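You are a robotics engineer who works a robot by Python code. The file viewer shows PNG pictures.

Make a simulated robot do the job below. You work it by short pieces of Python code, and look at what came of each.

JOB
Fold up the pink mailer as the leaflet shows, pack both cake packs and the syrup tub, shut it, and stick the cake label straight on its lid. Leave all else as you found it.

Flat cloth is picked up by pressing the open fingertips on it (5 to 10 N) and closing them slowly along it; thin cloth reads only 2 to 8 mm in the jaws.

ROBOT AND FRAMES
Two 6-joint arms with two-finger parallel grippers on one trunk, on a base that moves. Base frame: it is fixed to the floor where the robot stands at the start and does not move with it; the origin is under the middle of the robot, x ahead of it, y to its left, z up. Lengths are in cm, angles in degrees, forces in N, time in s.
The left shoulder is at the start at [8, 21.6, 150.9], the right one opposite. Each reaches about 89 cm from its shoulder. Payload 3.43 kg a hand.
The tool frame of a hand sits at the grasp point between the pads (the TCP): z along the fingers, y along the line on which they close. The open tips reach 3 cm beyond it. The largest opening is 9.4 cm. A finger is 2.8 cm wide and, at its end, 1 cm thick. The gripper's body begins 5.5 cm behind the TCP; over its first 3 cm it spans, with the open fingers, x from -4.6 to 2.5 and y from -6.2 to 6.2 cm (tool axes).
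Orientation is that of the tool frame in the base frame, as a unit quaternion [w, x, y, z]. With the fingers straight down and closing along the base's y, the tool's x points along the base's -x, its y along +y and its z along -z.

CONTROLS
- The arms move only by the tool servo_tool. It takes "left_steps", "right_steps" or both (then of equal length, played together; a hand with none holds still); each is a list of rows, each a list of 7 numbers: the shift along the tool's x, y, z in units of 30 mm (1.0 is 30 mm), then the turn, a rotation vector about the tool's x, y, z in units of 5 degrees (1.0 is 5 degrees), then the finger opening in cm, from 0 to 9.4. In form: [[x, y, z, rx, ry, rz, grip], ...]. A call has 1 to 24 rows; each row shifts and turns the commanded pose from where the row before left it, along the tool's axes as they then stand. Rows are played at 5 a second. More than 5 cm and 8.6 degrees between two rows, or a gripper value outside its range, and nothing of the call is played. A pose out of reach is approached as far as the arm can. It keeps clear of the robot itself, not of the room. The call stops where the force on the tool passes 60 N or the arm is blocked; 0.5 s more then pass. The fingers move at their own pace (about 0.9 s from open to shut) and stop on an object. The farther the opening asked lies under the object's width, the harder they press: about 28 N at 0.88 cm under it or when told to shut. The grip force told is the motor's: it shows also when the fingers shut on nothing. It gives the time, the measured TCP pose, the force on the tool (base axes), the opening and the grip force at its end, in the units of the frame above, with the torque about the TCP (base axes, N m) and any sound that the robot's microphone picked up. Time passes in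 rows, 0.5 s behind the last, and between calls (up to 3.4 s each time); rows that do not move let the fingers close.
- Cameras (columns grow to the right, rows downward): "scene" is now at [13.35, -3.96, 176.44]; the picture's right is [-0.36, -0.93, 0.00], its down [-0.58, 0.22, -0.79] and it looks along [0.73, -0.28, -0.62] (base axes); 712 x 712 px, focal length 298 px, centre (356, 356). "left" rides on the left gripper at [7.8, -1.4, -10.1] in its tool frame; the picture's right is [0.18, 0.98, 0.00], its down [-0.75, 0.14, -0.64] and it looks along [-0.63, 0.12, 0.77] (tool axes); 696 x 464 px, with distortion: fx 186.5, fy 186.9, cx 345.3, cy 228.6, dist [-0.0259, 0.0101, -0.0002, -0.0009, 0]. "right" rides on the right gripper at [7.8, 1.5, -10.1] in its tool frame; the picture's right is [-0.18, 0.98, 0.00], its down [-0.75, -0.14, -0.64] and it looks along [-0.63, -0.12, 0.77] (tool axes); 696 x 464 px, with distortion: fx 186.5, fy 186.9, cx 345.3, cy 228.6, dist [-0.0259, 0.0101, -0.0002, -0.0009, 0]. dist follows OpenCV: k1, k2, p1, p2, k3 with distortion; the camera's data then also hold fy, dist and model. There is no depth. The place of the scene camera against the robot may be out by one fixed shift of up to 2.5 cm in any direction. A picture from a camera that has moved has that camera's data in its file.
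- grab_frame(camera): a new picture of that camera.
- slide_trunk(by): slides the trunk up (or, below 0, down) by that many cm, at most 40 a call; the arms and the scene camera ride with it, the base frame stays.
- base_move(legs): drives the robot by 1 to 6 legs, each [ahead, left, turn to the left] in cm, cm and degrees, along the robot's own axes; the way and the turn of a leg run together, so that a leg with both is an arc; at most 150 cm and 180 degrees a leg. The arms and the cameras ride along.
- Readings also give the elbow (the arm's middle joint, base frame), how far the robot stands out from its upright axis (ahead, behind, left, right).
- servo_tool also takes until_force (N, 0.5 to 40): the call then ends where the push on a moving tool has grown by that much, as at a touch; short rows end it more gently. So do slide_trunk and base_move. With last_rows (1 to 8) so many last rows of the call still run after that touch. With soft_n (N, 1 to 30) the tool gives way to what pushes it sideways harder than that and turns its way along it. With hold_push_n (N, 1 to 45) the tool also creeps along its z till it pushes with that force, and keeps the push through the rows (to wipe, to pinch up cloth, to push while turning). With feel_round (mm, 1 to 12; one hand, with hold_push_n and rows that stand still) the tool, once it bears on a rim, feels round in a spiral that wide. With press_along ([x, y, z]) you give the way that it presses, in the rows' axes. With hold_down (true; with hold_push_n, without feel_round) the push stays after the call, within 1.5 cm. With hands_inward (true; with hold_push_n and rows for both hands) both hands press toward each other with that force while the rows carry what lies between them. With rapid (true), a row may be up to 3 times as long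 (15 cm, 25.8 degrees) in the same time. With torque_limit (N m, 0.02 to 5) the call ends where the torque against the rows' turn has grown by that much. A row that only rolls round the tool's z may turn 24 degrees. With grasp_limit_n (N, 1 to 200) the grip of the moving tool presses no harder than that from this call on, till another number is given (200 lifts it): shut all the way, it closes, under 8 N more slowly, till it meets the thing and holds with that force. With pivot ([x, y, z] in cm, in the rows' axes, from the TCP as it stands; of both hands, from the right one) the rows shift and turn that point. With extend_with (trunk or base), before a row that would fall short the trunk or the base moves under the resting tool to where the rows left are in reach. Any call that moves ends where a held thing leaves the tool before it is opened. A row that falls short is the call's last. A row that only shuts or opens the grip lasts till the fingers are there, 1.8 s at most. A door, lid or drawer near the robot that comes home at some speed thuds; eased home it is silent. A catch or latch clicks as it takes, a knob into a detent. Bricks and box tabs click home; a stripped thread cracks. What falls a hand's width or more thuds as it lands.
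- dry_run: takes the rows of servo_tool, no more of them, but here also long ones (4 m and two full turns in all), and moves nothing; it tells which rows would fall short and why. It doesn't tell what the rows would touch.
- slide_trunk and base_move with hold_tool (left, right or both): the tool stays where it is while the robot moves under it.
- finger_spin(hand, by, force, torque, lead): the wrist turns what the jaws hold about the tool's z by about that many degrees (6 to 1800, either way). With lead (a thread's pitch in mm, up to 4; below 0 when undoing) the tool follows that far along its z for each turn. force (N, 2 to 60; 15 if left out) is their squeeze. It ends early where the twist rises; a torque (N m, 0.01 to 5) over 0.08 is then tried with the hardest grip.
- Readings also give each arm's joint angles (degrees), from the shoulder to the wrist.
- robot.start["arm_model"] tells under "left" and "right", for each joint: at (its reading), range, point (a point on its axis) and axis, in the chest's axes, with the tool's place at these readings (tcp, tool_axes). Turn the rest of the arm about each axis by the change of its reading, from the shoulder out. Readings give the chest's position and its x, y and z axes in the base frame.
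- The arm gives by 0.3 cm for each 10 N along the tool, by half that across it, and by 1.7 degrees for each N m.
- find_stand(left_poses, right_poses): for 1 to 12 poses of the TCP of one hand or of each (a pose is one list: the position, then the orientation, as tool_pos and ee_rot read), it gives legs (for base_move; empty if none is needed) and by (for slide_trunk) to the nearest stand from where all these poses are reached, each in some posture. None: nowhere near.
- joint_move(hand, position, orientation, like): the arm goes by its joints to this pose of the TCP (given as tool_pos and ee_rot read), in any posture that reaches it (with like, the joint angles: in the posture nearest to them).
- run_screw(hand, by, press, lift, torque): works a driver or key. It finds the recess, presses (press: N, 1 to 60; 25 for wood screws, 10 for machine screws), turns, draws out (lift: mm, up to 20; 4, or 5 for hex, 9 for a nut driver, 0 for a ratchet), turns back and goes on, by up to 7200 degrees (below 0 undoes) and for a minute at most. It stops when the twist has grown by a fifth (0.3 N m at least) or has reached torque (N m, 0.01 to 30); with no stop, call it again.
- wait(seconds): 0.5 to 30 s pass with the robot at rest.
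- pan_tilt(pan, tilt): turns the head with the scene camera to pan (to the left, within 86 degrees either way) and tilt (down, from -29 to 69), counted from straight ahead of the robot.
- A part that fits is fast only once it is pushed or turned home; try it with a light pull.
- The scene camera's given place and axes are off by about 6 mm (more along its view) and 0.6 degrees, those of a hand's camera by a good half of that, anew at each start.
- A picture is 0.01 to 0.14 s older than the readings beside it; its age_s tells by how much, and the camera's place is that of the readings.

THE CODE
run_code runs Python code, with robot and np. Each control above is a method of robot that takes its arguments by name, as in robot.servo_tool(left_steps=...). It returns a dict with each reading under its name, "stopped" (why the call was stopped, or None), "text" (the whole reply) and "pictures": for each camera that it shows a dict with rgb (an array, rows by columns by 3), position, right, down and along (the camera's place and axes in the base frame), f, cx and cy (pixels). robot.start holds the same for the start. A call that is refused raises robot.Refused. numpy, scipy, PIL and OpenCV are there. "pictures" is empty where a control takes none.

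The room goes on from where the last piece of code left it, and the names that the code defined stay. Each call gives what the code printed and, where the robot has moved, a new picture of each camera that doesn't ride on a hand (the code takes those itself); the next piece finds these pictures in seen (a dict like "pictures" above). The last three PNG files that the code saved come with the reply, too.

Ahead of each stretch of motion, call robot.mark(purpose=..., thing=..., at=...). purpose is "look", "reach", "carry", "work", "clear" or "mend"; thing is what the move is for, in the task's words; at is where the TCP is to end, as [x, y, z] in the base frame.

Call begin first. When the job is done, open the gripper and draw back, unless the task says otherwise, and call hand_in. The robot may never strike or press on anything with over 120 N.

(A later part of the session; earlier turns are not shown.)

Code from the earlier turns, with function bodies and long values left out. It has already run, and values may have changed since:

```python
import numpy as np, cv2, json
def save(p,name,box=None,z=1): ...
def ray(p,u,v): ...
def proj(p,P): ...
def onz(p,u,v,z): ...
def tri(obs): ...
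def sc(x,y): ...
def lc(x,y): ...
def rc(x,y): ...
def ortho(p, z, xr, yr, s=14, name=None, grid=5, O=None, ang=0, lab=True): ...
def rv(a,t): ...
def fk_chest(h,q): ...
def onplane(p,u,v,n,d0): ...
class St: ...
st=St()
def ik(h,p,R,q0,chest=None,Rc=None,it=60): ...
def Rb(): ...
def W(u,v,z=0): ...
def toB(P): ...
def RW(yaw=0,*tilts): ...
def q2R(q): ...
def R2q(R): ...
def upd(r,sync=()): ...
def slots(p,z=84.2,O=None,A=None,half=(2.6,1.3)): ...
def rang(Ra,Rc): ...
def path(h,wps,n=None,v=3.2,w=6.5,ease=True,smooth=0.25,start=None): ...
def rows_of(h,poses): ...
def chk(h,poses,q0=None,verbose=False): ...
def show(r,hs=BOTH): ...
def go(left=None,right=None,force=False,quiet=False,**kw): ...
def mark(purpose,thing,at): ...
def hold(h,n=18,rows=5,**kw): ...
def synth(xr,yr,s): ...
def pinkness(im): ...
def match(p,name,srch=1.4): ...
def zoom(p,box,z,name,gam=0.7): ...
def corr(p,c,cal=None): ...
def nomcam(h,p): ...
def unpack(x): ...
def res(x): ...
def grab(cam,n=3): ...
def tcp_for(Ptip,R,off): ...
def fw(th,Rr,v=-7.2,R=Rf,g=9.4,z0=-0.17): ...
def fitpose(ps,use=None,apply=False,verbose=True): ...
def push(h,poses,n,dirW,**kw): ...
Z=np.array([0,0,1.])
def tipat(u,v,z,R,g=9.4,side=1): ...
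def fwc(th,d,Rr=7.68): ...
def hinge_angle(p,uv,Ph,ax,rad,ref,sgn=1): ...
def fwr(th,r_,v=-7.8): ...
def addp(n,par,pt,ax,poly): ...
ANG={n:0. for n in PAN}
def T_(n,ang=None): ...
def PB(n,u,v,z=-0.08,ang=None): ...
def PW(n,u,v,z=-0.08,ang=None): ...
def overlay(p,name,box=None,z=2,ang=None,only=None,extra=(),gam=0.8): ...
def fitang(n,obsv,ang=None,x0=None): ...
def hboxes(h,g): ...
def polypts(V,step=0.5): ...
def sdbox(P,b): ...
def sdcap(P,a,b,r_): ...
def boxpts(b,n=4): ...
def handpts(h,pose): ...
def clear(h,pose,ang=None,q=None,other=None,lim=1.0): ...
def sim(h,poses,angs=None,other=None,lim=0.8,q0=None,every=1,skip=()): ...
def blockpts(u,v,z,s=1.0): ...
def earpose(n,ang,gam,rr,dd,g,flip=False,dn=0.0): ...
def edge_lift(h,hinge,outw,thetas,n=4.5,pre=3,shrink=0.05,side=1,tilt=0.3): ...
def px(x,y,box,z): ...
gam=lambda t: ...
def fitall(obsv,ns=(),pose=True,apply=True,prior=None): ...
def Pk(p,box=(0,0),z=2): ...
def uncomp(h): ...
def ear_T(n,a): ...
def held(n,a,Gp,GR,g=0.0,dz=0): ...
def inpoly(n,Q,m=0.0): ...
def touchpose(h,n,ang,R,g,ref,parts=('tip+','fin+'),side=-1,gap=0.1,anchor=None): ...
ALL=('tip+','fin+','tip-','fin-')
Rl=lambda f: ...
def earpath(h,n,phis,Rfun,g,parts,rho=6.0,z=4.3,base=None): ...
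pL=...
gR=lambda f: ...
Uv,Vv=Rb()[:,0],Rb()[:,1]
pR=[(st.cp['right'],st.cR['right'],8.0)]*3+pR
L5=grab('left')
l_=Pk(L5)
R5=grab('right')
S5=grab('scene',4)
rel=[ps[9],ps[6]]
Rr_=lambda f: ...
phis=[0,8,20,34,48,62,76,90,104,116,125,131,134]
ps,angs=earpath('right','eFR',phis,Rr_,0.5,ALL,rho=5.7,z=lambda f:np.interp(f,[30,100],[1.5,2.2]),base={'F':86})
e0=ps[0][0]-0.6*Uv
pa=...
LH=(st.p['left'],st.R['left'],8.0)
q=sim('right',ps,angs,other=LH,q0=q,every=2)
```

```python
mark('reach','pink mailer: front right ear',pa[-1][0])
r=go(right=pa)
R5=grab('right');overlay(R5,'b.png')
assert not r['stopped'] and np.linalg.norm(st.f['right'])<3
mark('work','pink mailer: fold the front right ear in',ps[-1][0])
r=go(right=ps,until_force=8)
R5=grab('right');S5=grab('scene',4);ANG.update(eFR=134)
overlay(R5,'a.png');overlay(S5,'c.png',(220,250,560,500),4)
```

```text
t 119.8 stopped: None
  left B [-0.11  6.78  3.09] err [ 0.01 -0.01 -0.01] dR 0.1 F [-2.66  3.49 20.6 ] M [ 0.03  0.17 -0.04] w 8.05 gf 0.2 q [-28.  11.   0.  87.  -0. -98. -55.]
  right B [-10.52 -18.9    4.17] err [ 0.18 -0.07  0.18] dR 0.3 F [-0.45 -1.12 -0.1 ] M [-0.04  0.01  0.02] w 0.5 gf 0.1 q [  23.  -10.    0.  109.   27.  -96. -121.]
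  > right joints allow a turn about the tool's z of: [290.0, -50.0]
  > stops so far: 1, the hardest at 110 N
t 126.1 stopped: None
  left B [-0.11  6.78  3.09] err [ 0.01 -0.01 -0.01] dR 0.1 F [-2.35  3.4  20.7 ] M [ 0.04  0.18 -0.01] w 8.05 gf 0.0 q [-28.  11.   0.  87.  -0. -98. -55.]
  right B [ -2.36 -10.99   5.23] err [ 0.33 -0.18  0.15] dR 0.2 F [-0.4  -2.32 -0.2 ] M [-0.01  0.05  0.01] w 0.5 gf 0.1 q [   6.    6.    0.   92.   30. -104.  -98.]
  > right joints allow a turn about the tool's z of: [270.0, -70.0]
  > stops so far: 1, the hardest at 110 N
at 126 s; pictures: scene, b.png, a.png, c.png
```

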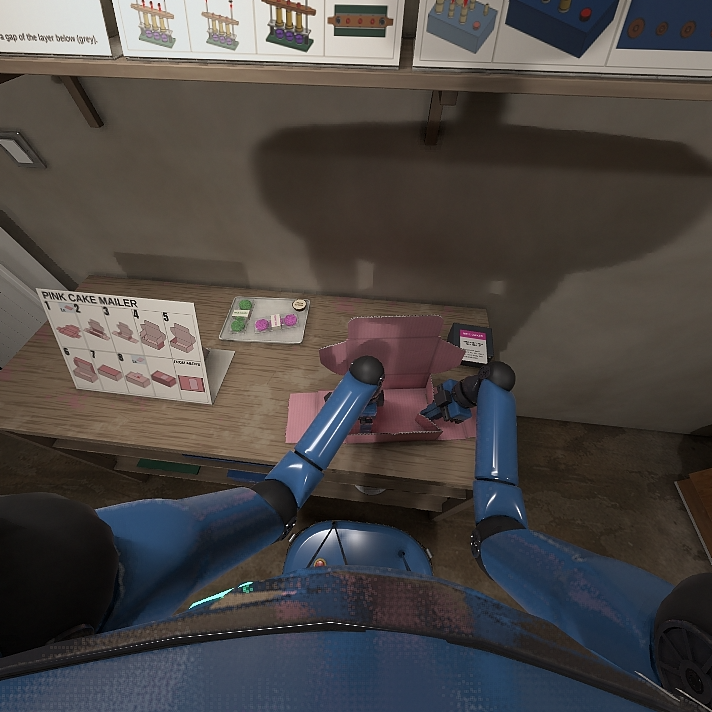

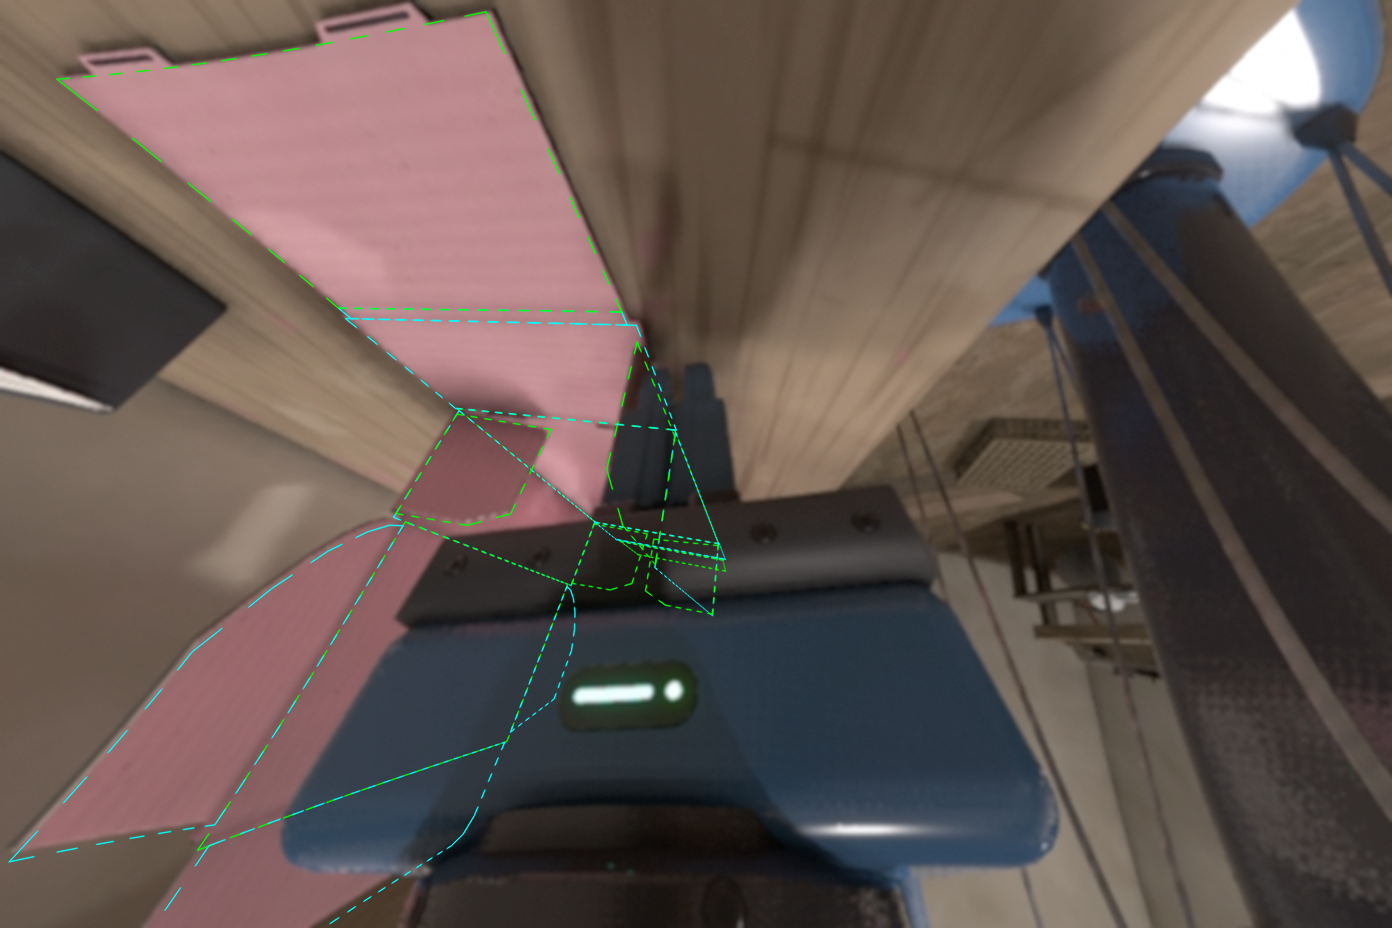

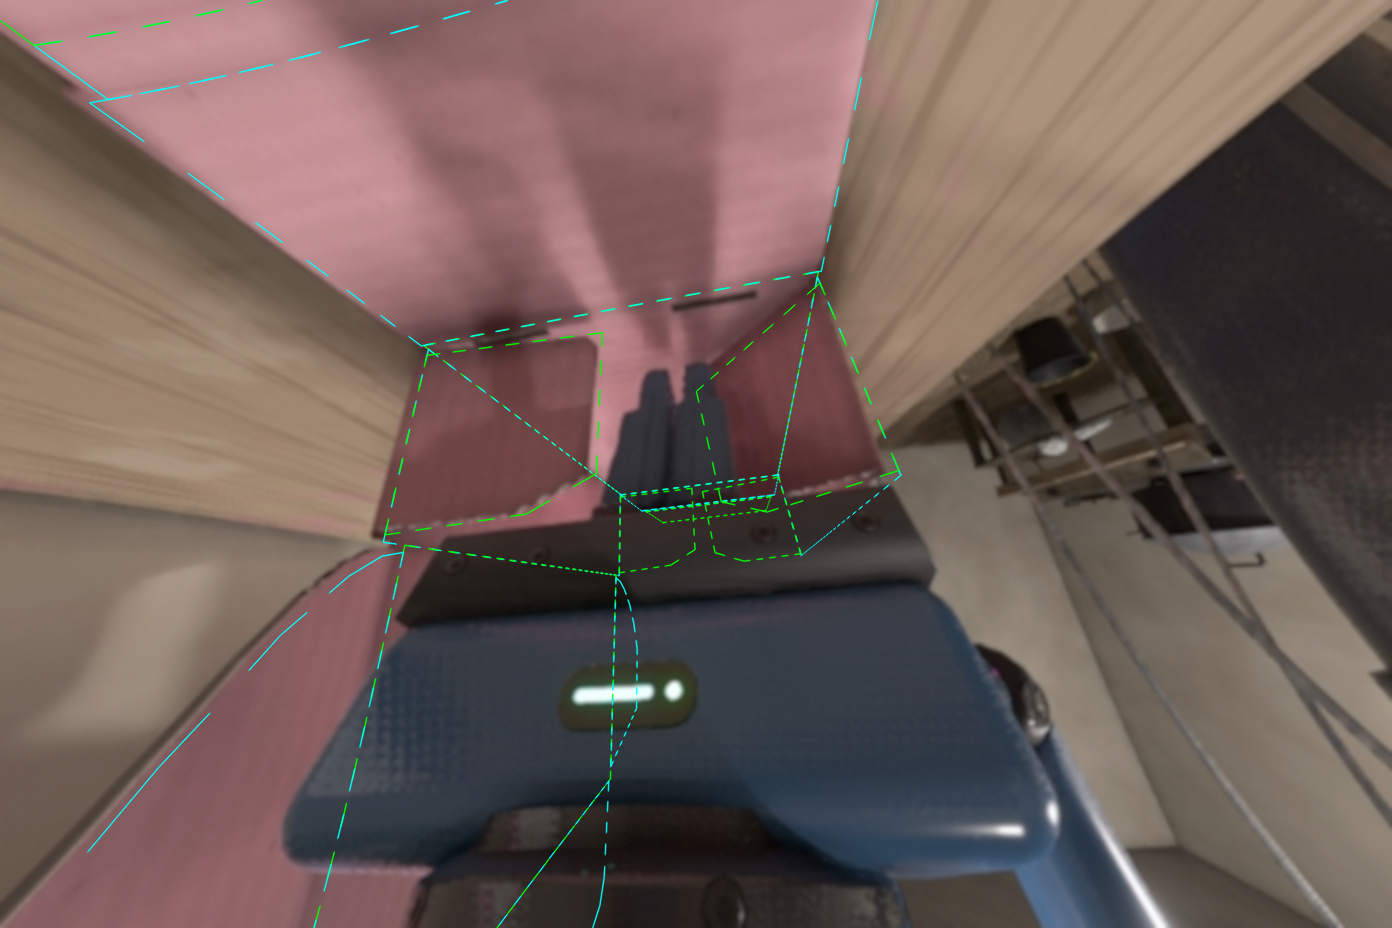

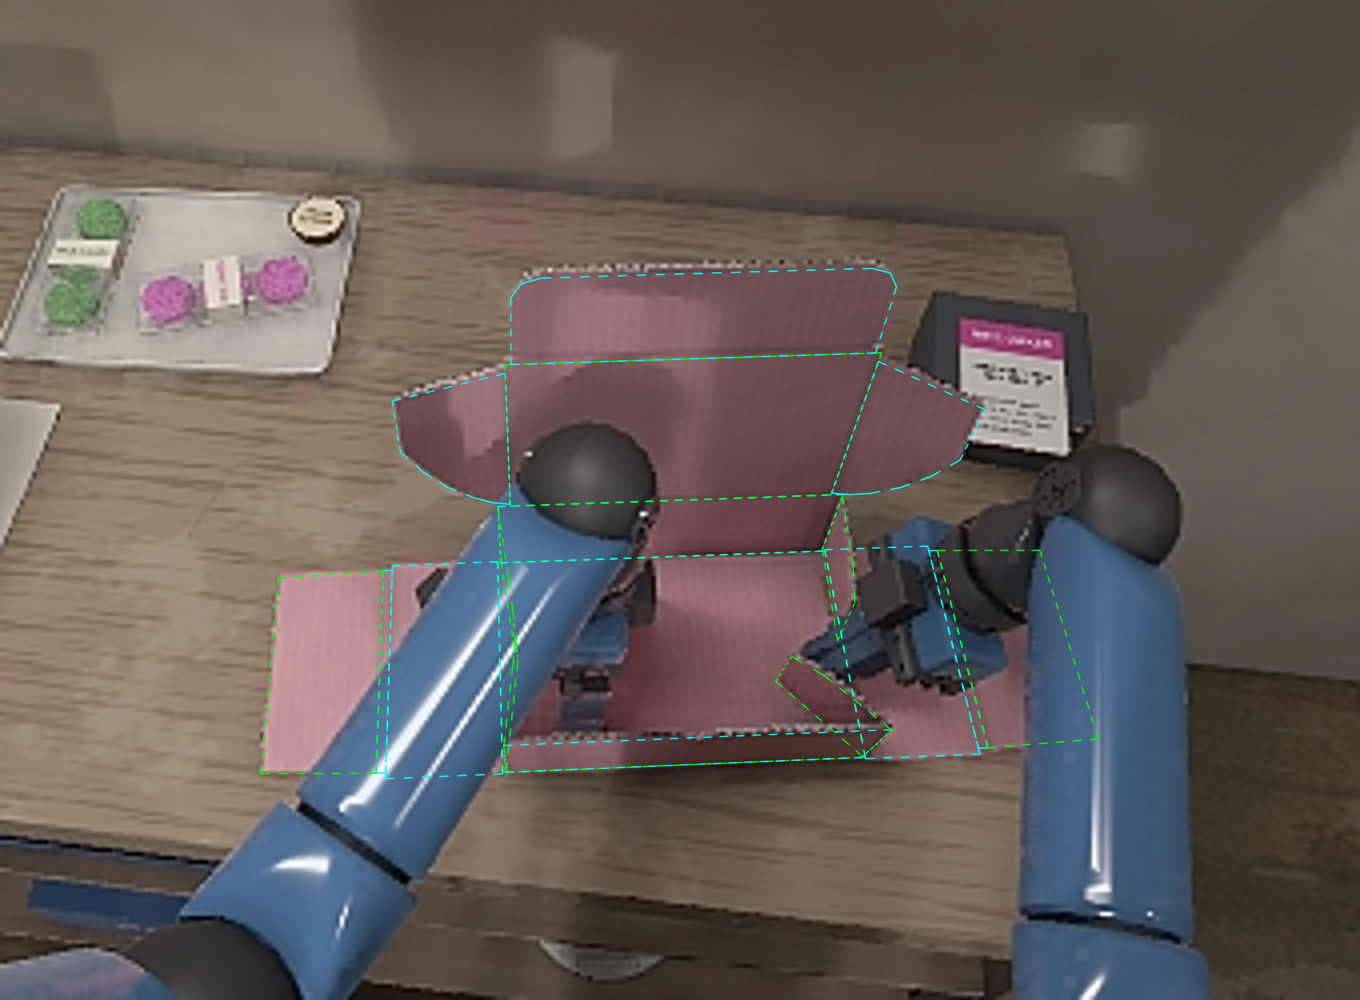

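```python
upd(st.r,('right',)); Rk=st.cR['right']
last=(st.cp['right']+Rb()@[-0.42,0.28,-0.1],Rk,0.5)
Rs=RW(0,('u',2.2))
e0=tipat(-0.3,-28.85,0.15,Rs,9.4,-1)
pa=[last]+path('right',[(ps[8][0],ps[8][1],0.5),(ps[6][0],ps[6][1],1.0),(W(-2,-21.5,6),RW(50,('u',15)),6),(e0[0]+[0,0,1.0],Rs,9.4),e0],start=last,n=19,smooth=0.3)
q=sim('right',pa,[{'eFR':f} for f in (135,133,126,112,100,91)],other=LH,every=2)
ANG['eFR']=91
```

```text
0 [ -2.8 -10.7   5.1] q [   6    5   93   30 -104  -98] dq0  {'tip+/eFR': 0.25}
2 [ -2.2 -13.8   5.1] q [  10    8   90   30 -105 -102] dq2  {}
4 [ -2.8 -17.2   5.1] q [  14    6   93   26 -105 -100] dq5  {}
6 [ -2.5 -18.7   5.4] q [  14    7   93   22 -105  -88] dq5  {}
8 [ -2.2 -20.3   5.7] q [  14    8   93   18 -106  -77] dq5  {}
10 [ -1.9 -21.6   5.9] q [  14   10   93   14 -107  -65] dq5  {}
12 [ -1.5 -22.3   5.5] q [  13   10   92   11 -105  -53] dq6  {}
14 [ -1.1 -23.    5.1] q [  12   10   92    8 -103  -41] dq6  {}
16 [ -0.7 -23.7   4.7] q [  11   10   90    5 -102  -28] dq6  {}
18 [ -0.3 -24.3   4. ] q [  11   11   88    2 -100  -18] dq4  {}
19 [ -0.3 -24.3   3.3] q [ 11  11  87   2 -99 -18] dq1  {'tip+/OR': 0.51, 'tip+/SR': 0.76, 'tip-/IR': 0.43, 'tip+/table': 0.71, 'tip-/table': 0.31}
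at 126 s; pictures: none, as the robot has not moved
```

```python
mark('reach','pink mailer: right side flap edge',pa[-1][0])
r=go(right=pa)
R5=grab('right');S5=grab('scene',4)
overlay(R5,'a.png');overlay(S5,'c.png',(220,250,560,500),4)
print(toB(st.p['right']+st.R['right']@[0,-4.7,3]))
```

```text
t 130.4 stopped: None
  left B [-0.09  6.77  3.09] err [ 0.02 -0.02 -0.01] dR 0.0 F [-2.57  3.79 21.1 ] M [ 0.05  0.19 -0.01] w 8.05 gf 0.0 q [-28.  11.   0.  87.  -0. -98. -55.]
  right B [ -0.46 -24.21   3.3 ] err [-0.16  0.06 -0.03] dR 0.3 F [-0.3  -0.11 -0.7 ] M [-0.03 -0.01  0.01] w 9.38 gf 0.1 q [ 11.  11.   0.  88.   2. -99. -18.]
  > right joints allow a turn about the tool's z of: [190.0, -150.0]
  > stops so far: 1, the hardest at 110 N
[ -0.47 -28.81   0.14]
at 130 s; pictures: scene, a.png, c.png
```

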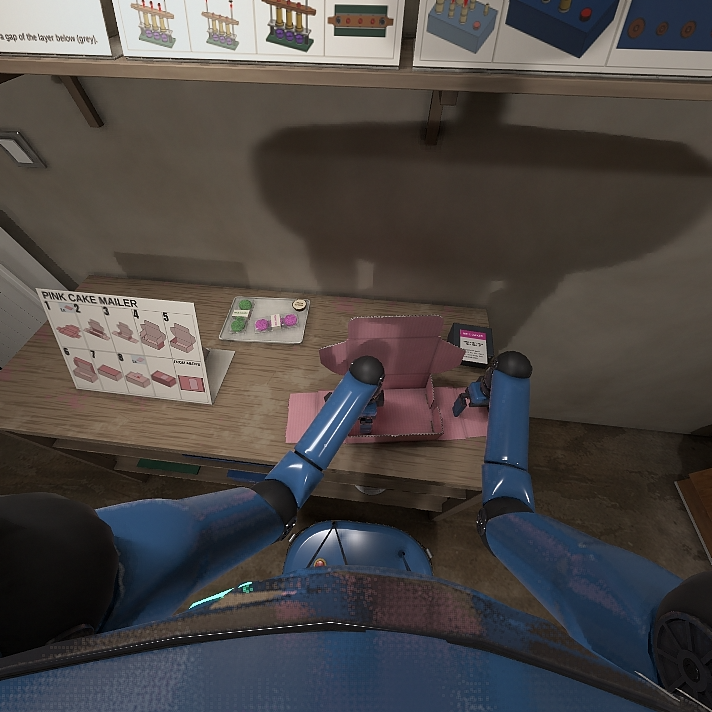

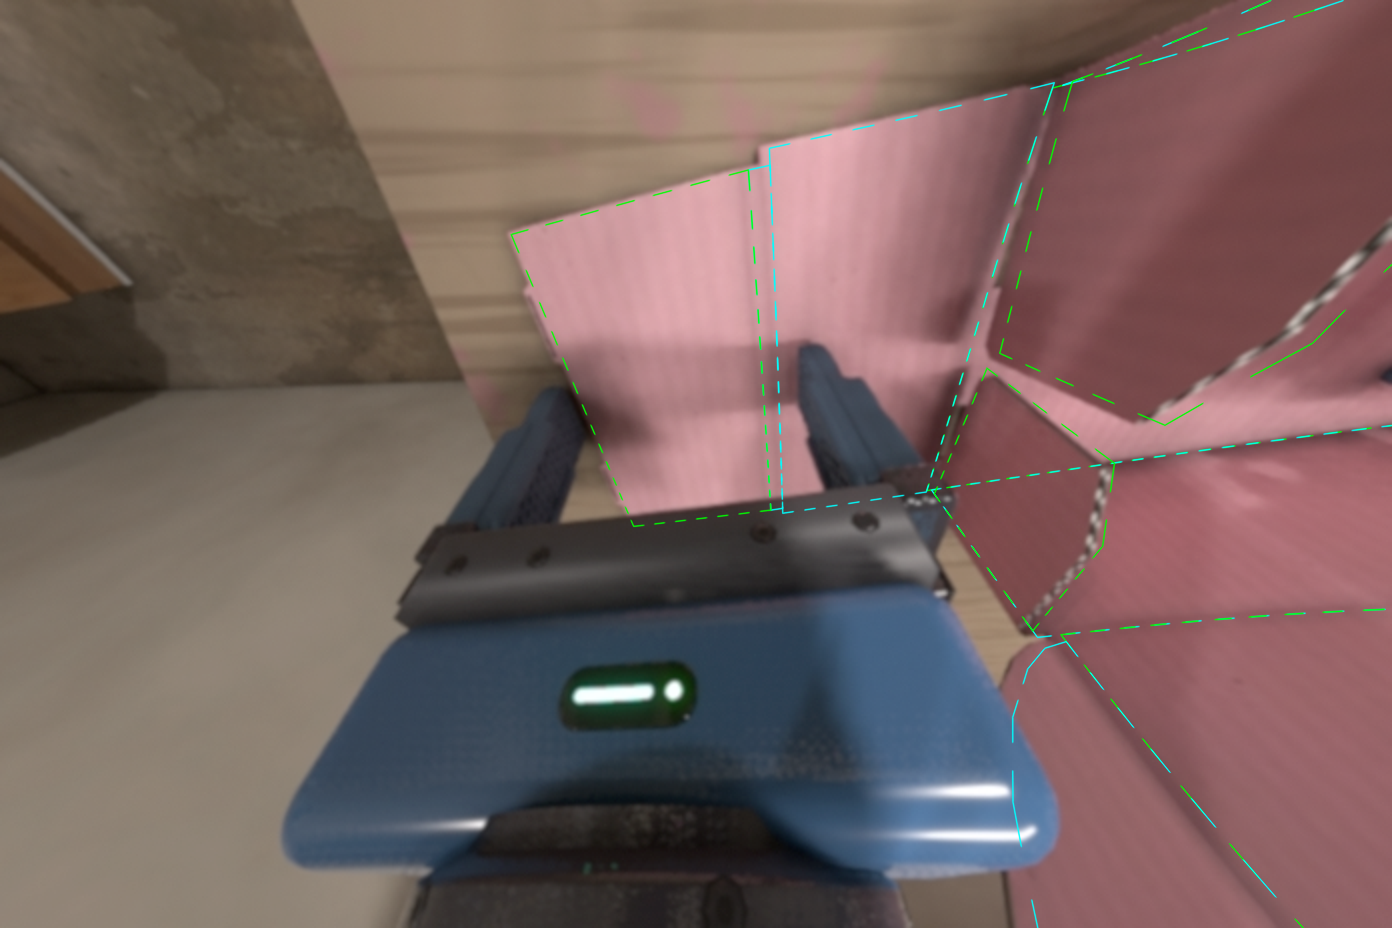

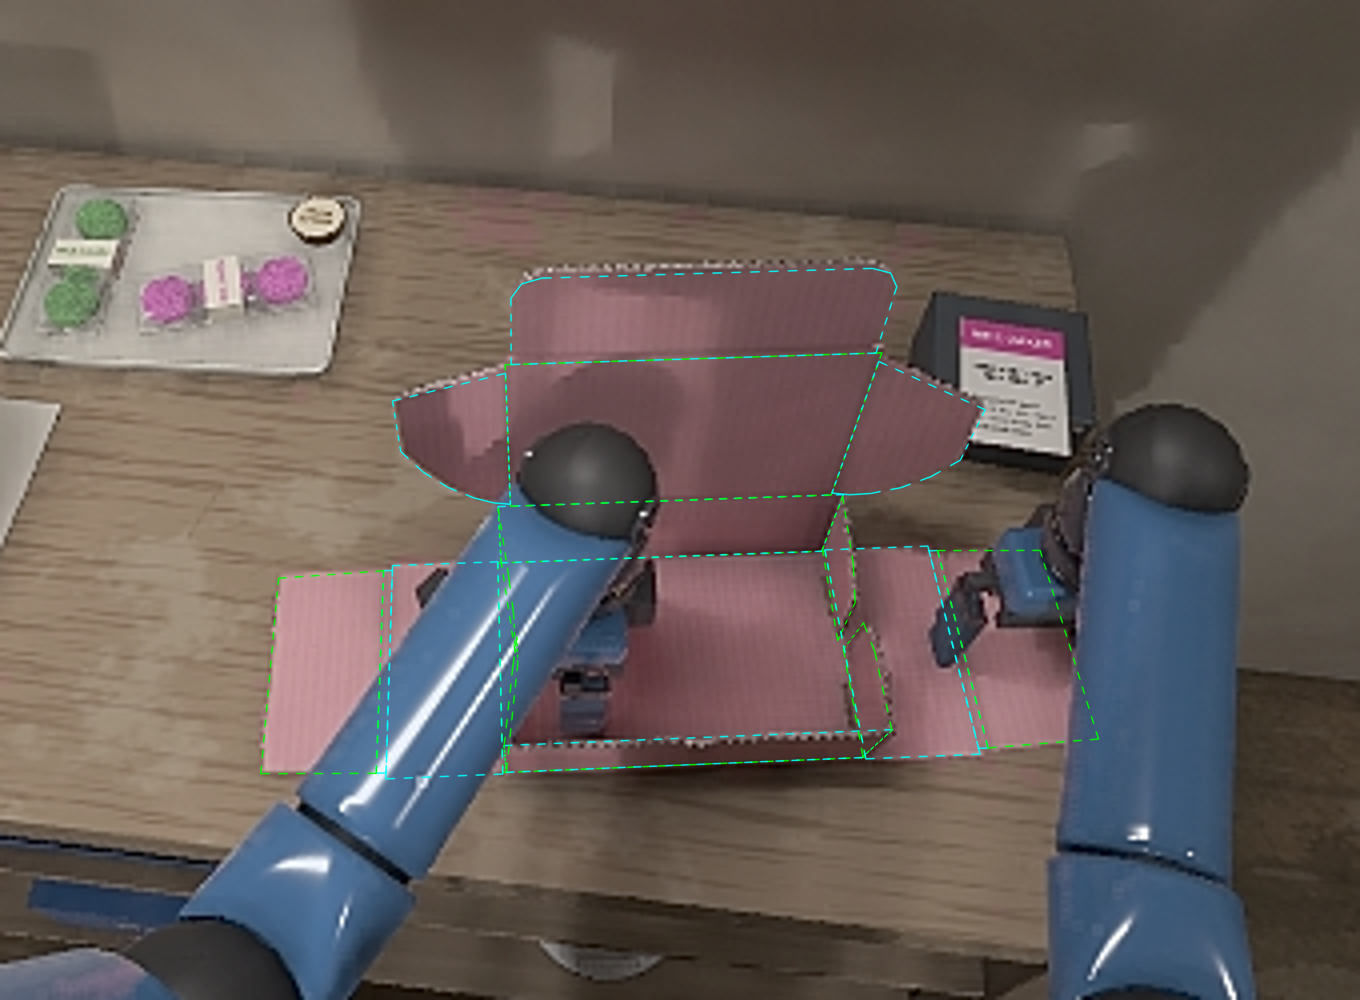

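```python
ANG.update(eFR=89,eBR=91,B=87.5,F=84)
upd(st.r,('right',))
mark('work','pink mailer: lift the right side flap edge',W(-0.4,-14.5,11.3))
r=go(right=[tipat(-0.4,-28.65,z,Rs,9.4,-1) for z in np.arange(0,-0.75,-0.1)],until_force=3)
r=push('right',[(st.cp['right']+[0,0,-0.1],st.cR['right'],9.4)]*6,4,Vv)
tip=toB(st.p['right']+st.R['right']@[0,-4.7,3]);print(tip)
```

```text
t 132.0 stopped: stopped in row 6 (right hand): the force on the tool changed by as much as was asked; the commanded pose now lies on the row's line, as far along as the tool got
  left B [-0.09  6.77  3.09] err [ 0.02 -0.02 -0.01] dR 0.0 F [-1.98  4.12 21.1 ] M [0.06 0.17 0.01] w 8.05 gf 0.1 q [-28.  11.   0.  87.  -0. -98. -55.]
  right B [ -0.48 -24.01   2.98] err [0. 0. 0.] dR 0.0 F [ 1.64 -0.83  0.2 ] M [-0.05 -0.02  0.01] w 9.38 gf 0.2 q [ 10.  11.   0.  87.   2. -99. -18.]
  > right joints allow a turn about the tool's z of: [190.0, -150.0]
  > stops so far: 1, the hardest at 110 N
  > stopped in row 6 (right hand): the force on the tool changed by as much as was asked; the commanded pose now lies on the row's line, as far along as the tool got
t 133.5 stopped: None
  left B [-0.09  6.77  3.09] err [ 0.02 -0.02 -0.01] dR 0.1 F [-2.76  3.48 20.5 ] M [ 0.03  0.19 -0.05] w 8.05 gf 0.1 q [-27.  11.   0.  87.  -0. -98. -55.]
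  right B [ -0.47 -23.97   2.95] err [0. 0. 0.] dR 0.0 F [ 0.56 -3.58  0.4 ] M [-0.16 -0.04 -0.01] w 9.39 gf 0.3 q [ 10.  11.   0.  87.   2. -98. -18.]
  > right joints allow a turn about the tool's z of: [190.0, -150.0]
  > stops so far: 1, the hardest at 110 N
[ -0.46 -28.56  -0.22]
at 134 s; pictures: scene
```

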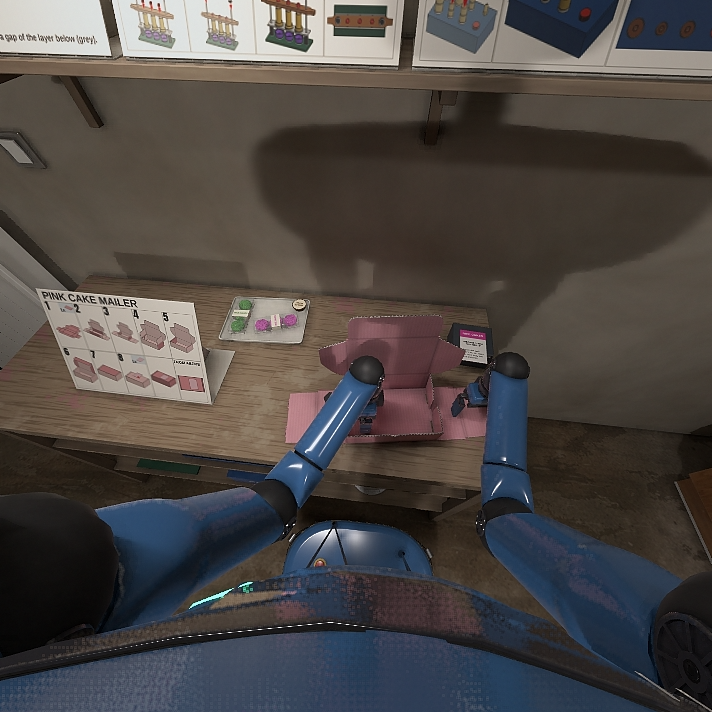

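```python
def smode(h,betas,n=3.8,dirang=42):
    sv=1 if h=='left' else -1; R=st.cR[h]; g=st.g[h]; tip=toB(st.cp[h]+R@[0,sv*g/2,3]); Lr=sv*tip[1]-20.7-0.05; dz=tip[2]+0.08
    ps=[]
    for b in np.radians(betas):
        x=20.05+0.65*np.cos(b/2)+Lr*np.cos(b)-dz*np.sin(b); z=-0.08+0.65*np.sin(b/2)+Lr*np.sin(b)+dz*np.cos(b)
        ps.append(tipat(tip[0],sv*x,z,R,g,sv))
    return ps,-sv*Rb()[:,1]*np.cos(np.radians(dirang))-Z*np.sin(np.radians(dirang))
ps,d=smode('right',[0.5,2.5,6,12,20,29,39,49,59,69,79,88,95,99])
sim('right',ps[-4:],other=LH,lim=1.2)
r=push('right',ps,3.8,d)
print(toB(st.p['right']+st.R['right']@[0,-4.7,3]))
R5=grab('right');S5=grab('scene',4)
overlay(R5,'a.png',ang={'SR':50,'IR':50});overlay(S5,'c.png',(220,250,560,500),4,ang={'SR':50,'IR':50})
```

```text
0 [ -0.5 -17.6  11.1] q [   2   10  102    2 -113   -8] dq15  {'tip+/eFR': 1.15}
1 [ -0.5 -16.3  11.3] q [   0   10  103    2 -114   -7] dq1  {}
2 [ -0.5 -15.4  11.4] q [  -2   10  103    2 -114   -5] dq1  {}
3 [ -0.5 -14.8  11.3] q [  -2   10  103    2 -114   -5] dq0  {}
t 136.7 stopped: None
  left B [-0.09  6.77  3.09] err [ 0.02 -0.02 -0.01] dR 0.0 F [-2.33  2.8  20.4 ] M [ 0.06  0.15 -0.02] w 8.05 gf 0.1 q [-28.  11.   0.  87.  -0. -98. -55.]
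  right B [ -0.53 -14.54  11.29] err [0. 0. 0.] dR 0.0 F [-0.22  0.49  0.3 ] M [-0.01  0.01  0.  ] w 9.39 gf 0.1 q [  -2.   10.    0.  104.    3. -114.   -5.]
  > right joints allow a turn about the tool's z of: [170.0, -160.0]
  > stops so far: 1, the hardest at 110 N
[ -0.53 -19.12   8.1 ]
at 137 s; pictures: scene, a.png, c.png
```

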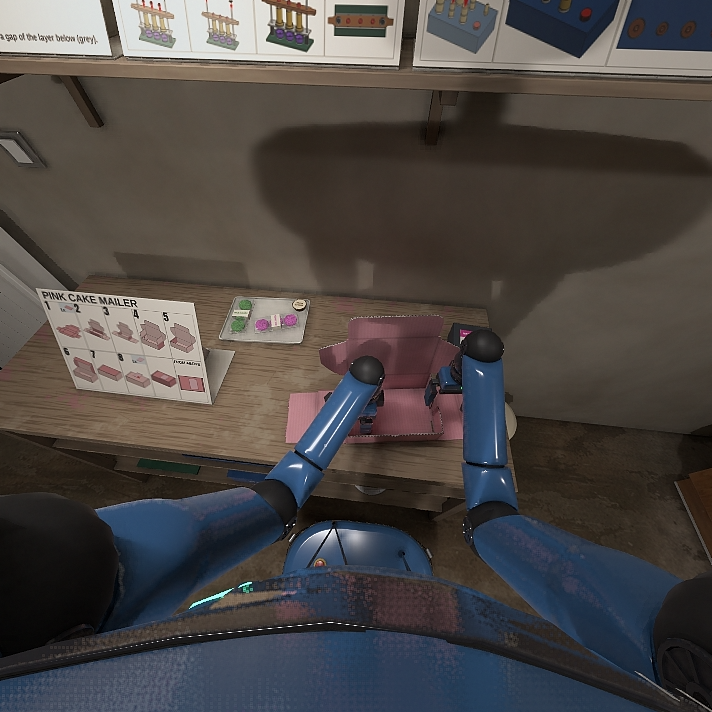

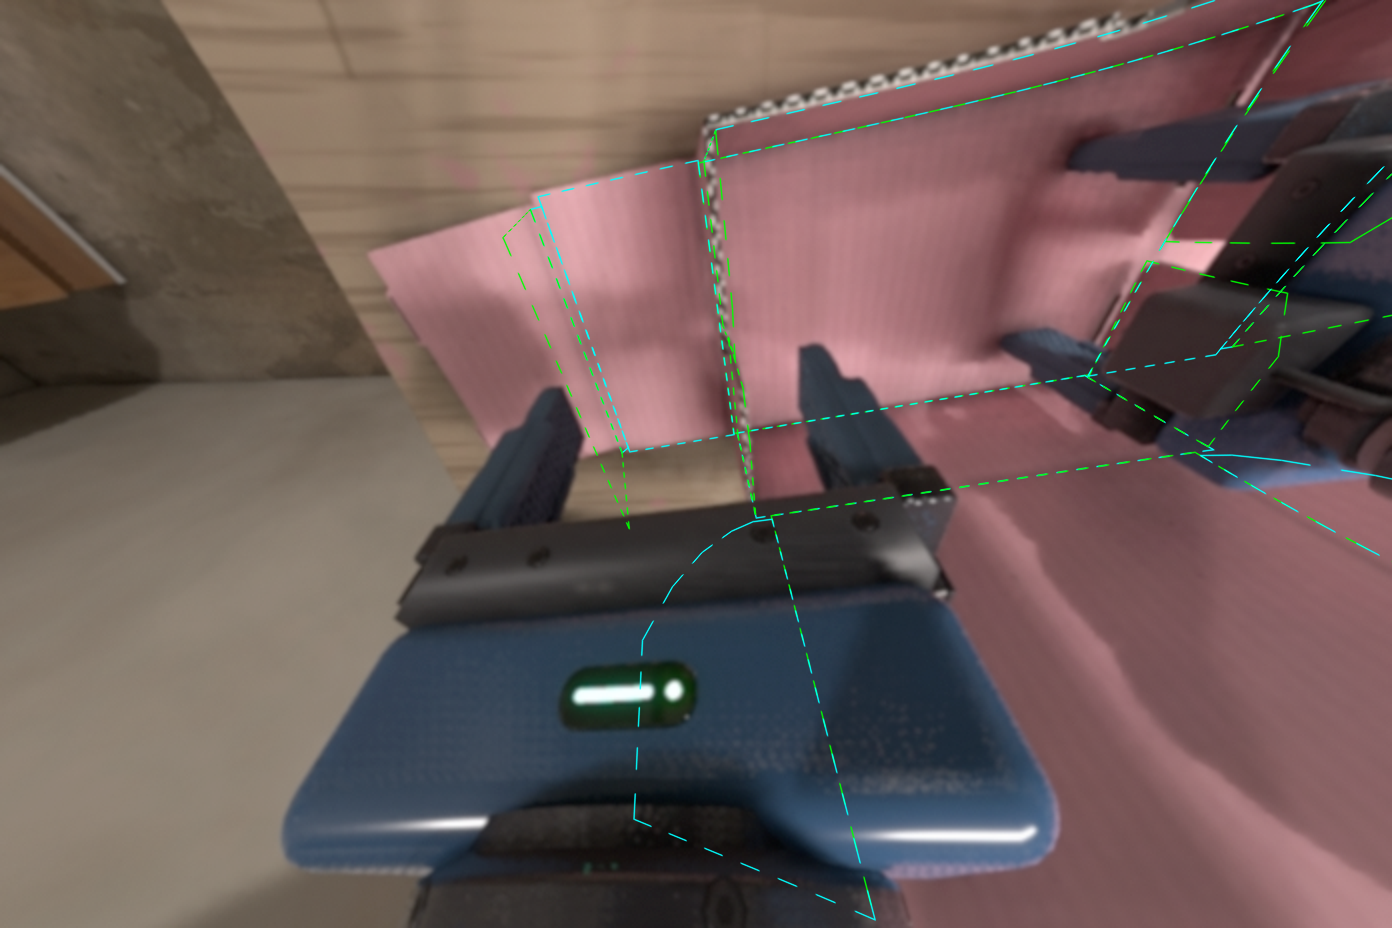

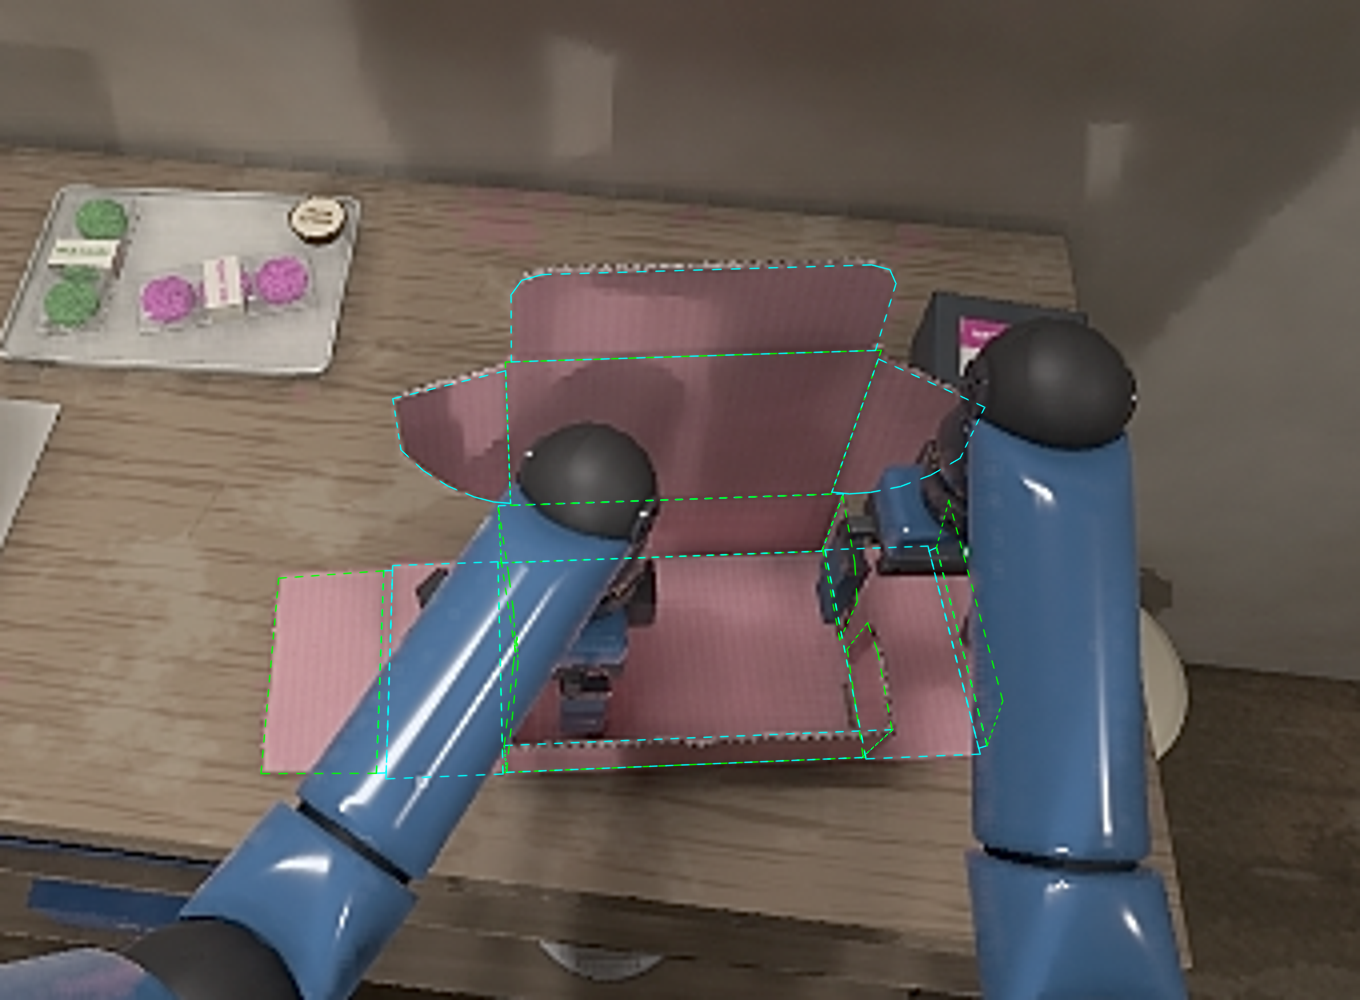

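```python
r_=Pk(R5)
for L_ in (28.4,28.5):
    ANG.update(SR=5,IR=5,OR=0)
    fitall([r_(370,255,'IR',(-7.25,-L_)),r_(460,393,'IR',((-7.25,-L_),(7.25,-L_))),r_(531,194,'OR',(-7.95,-20.05))],['SR','IR','OR'],pose=False,prior={'SR':5,'OR':2})
    print(PB('IR',0,-L_))
overlay(R5,'a.png',(160,80,340,240),6)
```

```text
pose [0. 0. 0.] {'SR': 5.0, 'IR': 4.9, 'OR': 1.1} res [ 0.   0.1 -0.1 -0.2  1.1  1.4 -0.4]
[  0.   -28.25   1.61]
pose [0. 0. 0.] {'SR': 5.0, 'IR': 3.4, 'OR': 1.1} res [-0.   0.1 -0.1 -0.2  1.1  1.4 -0.4]
[  0.   -28.39   1.43]
at 137 s; pictures: a.png
```

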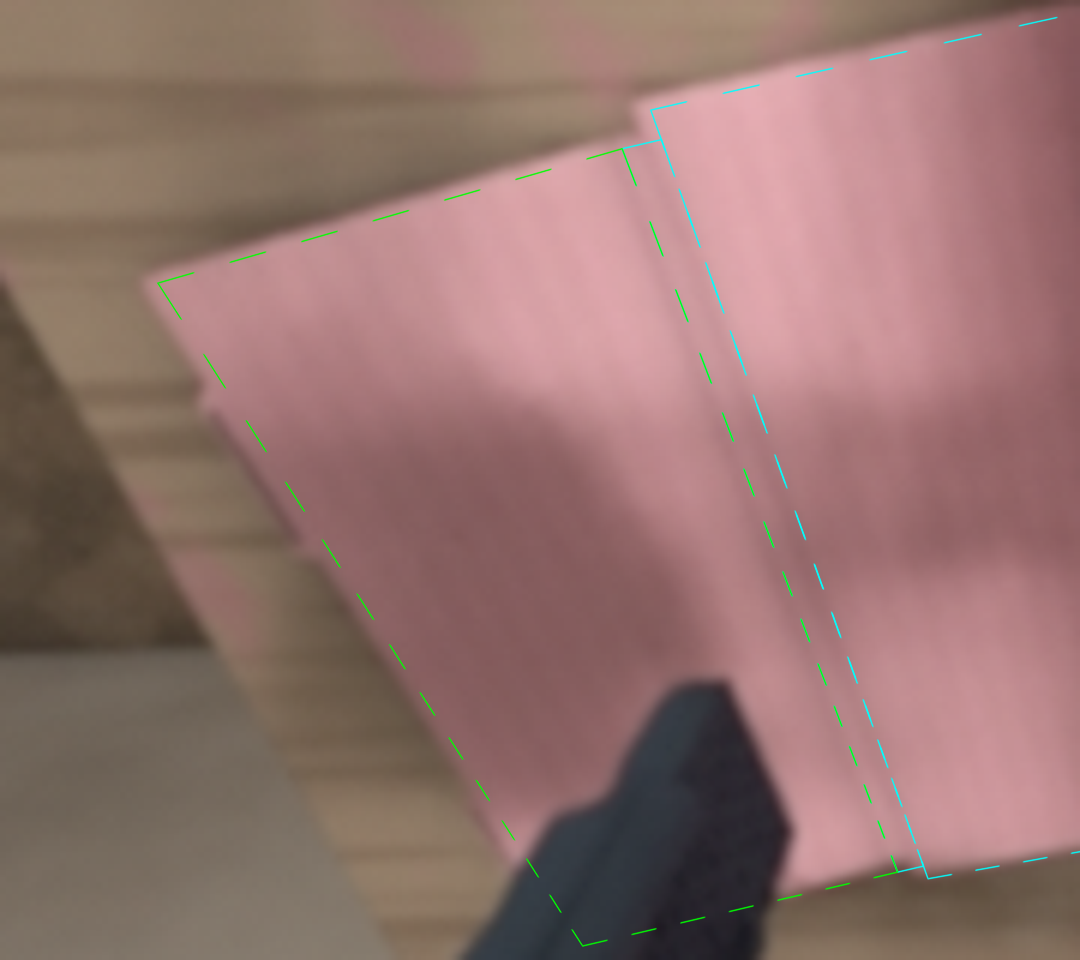

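```python
import inspect
S=grab('scene'); Rr_=grab('right'); L_=grab('left')
zoom(S,(220,250,560,500),4,'s.png',0.8)
zoom(Rr_,(0,0,696,464),2,'r.png',0.8)
zoom(L_,(0,0,696,464),2,'l.png',0.8)
```

```text
at 137 s; pictures: s.png, r.png, l.png
```

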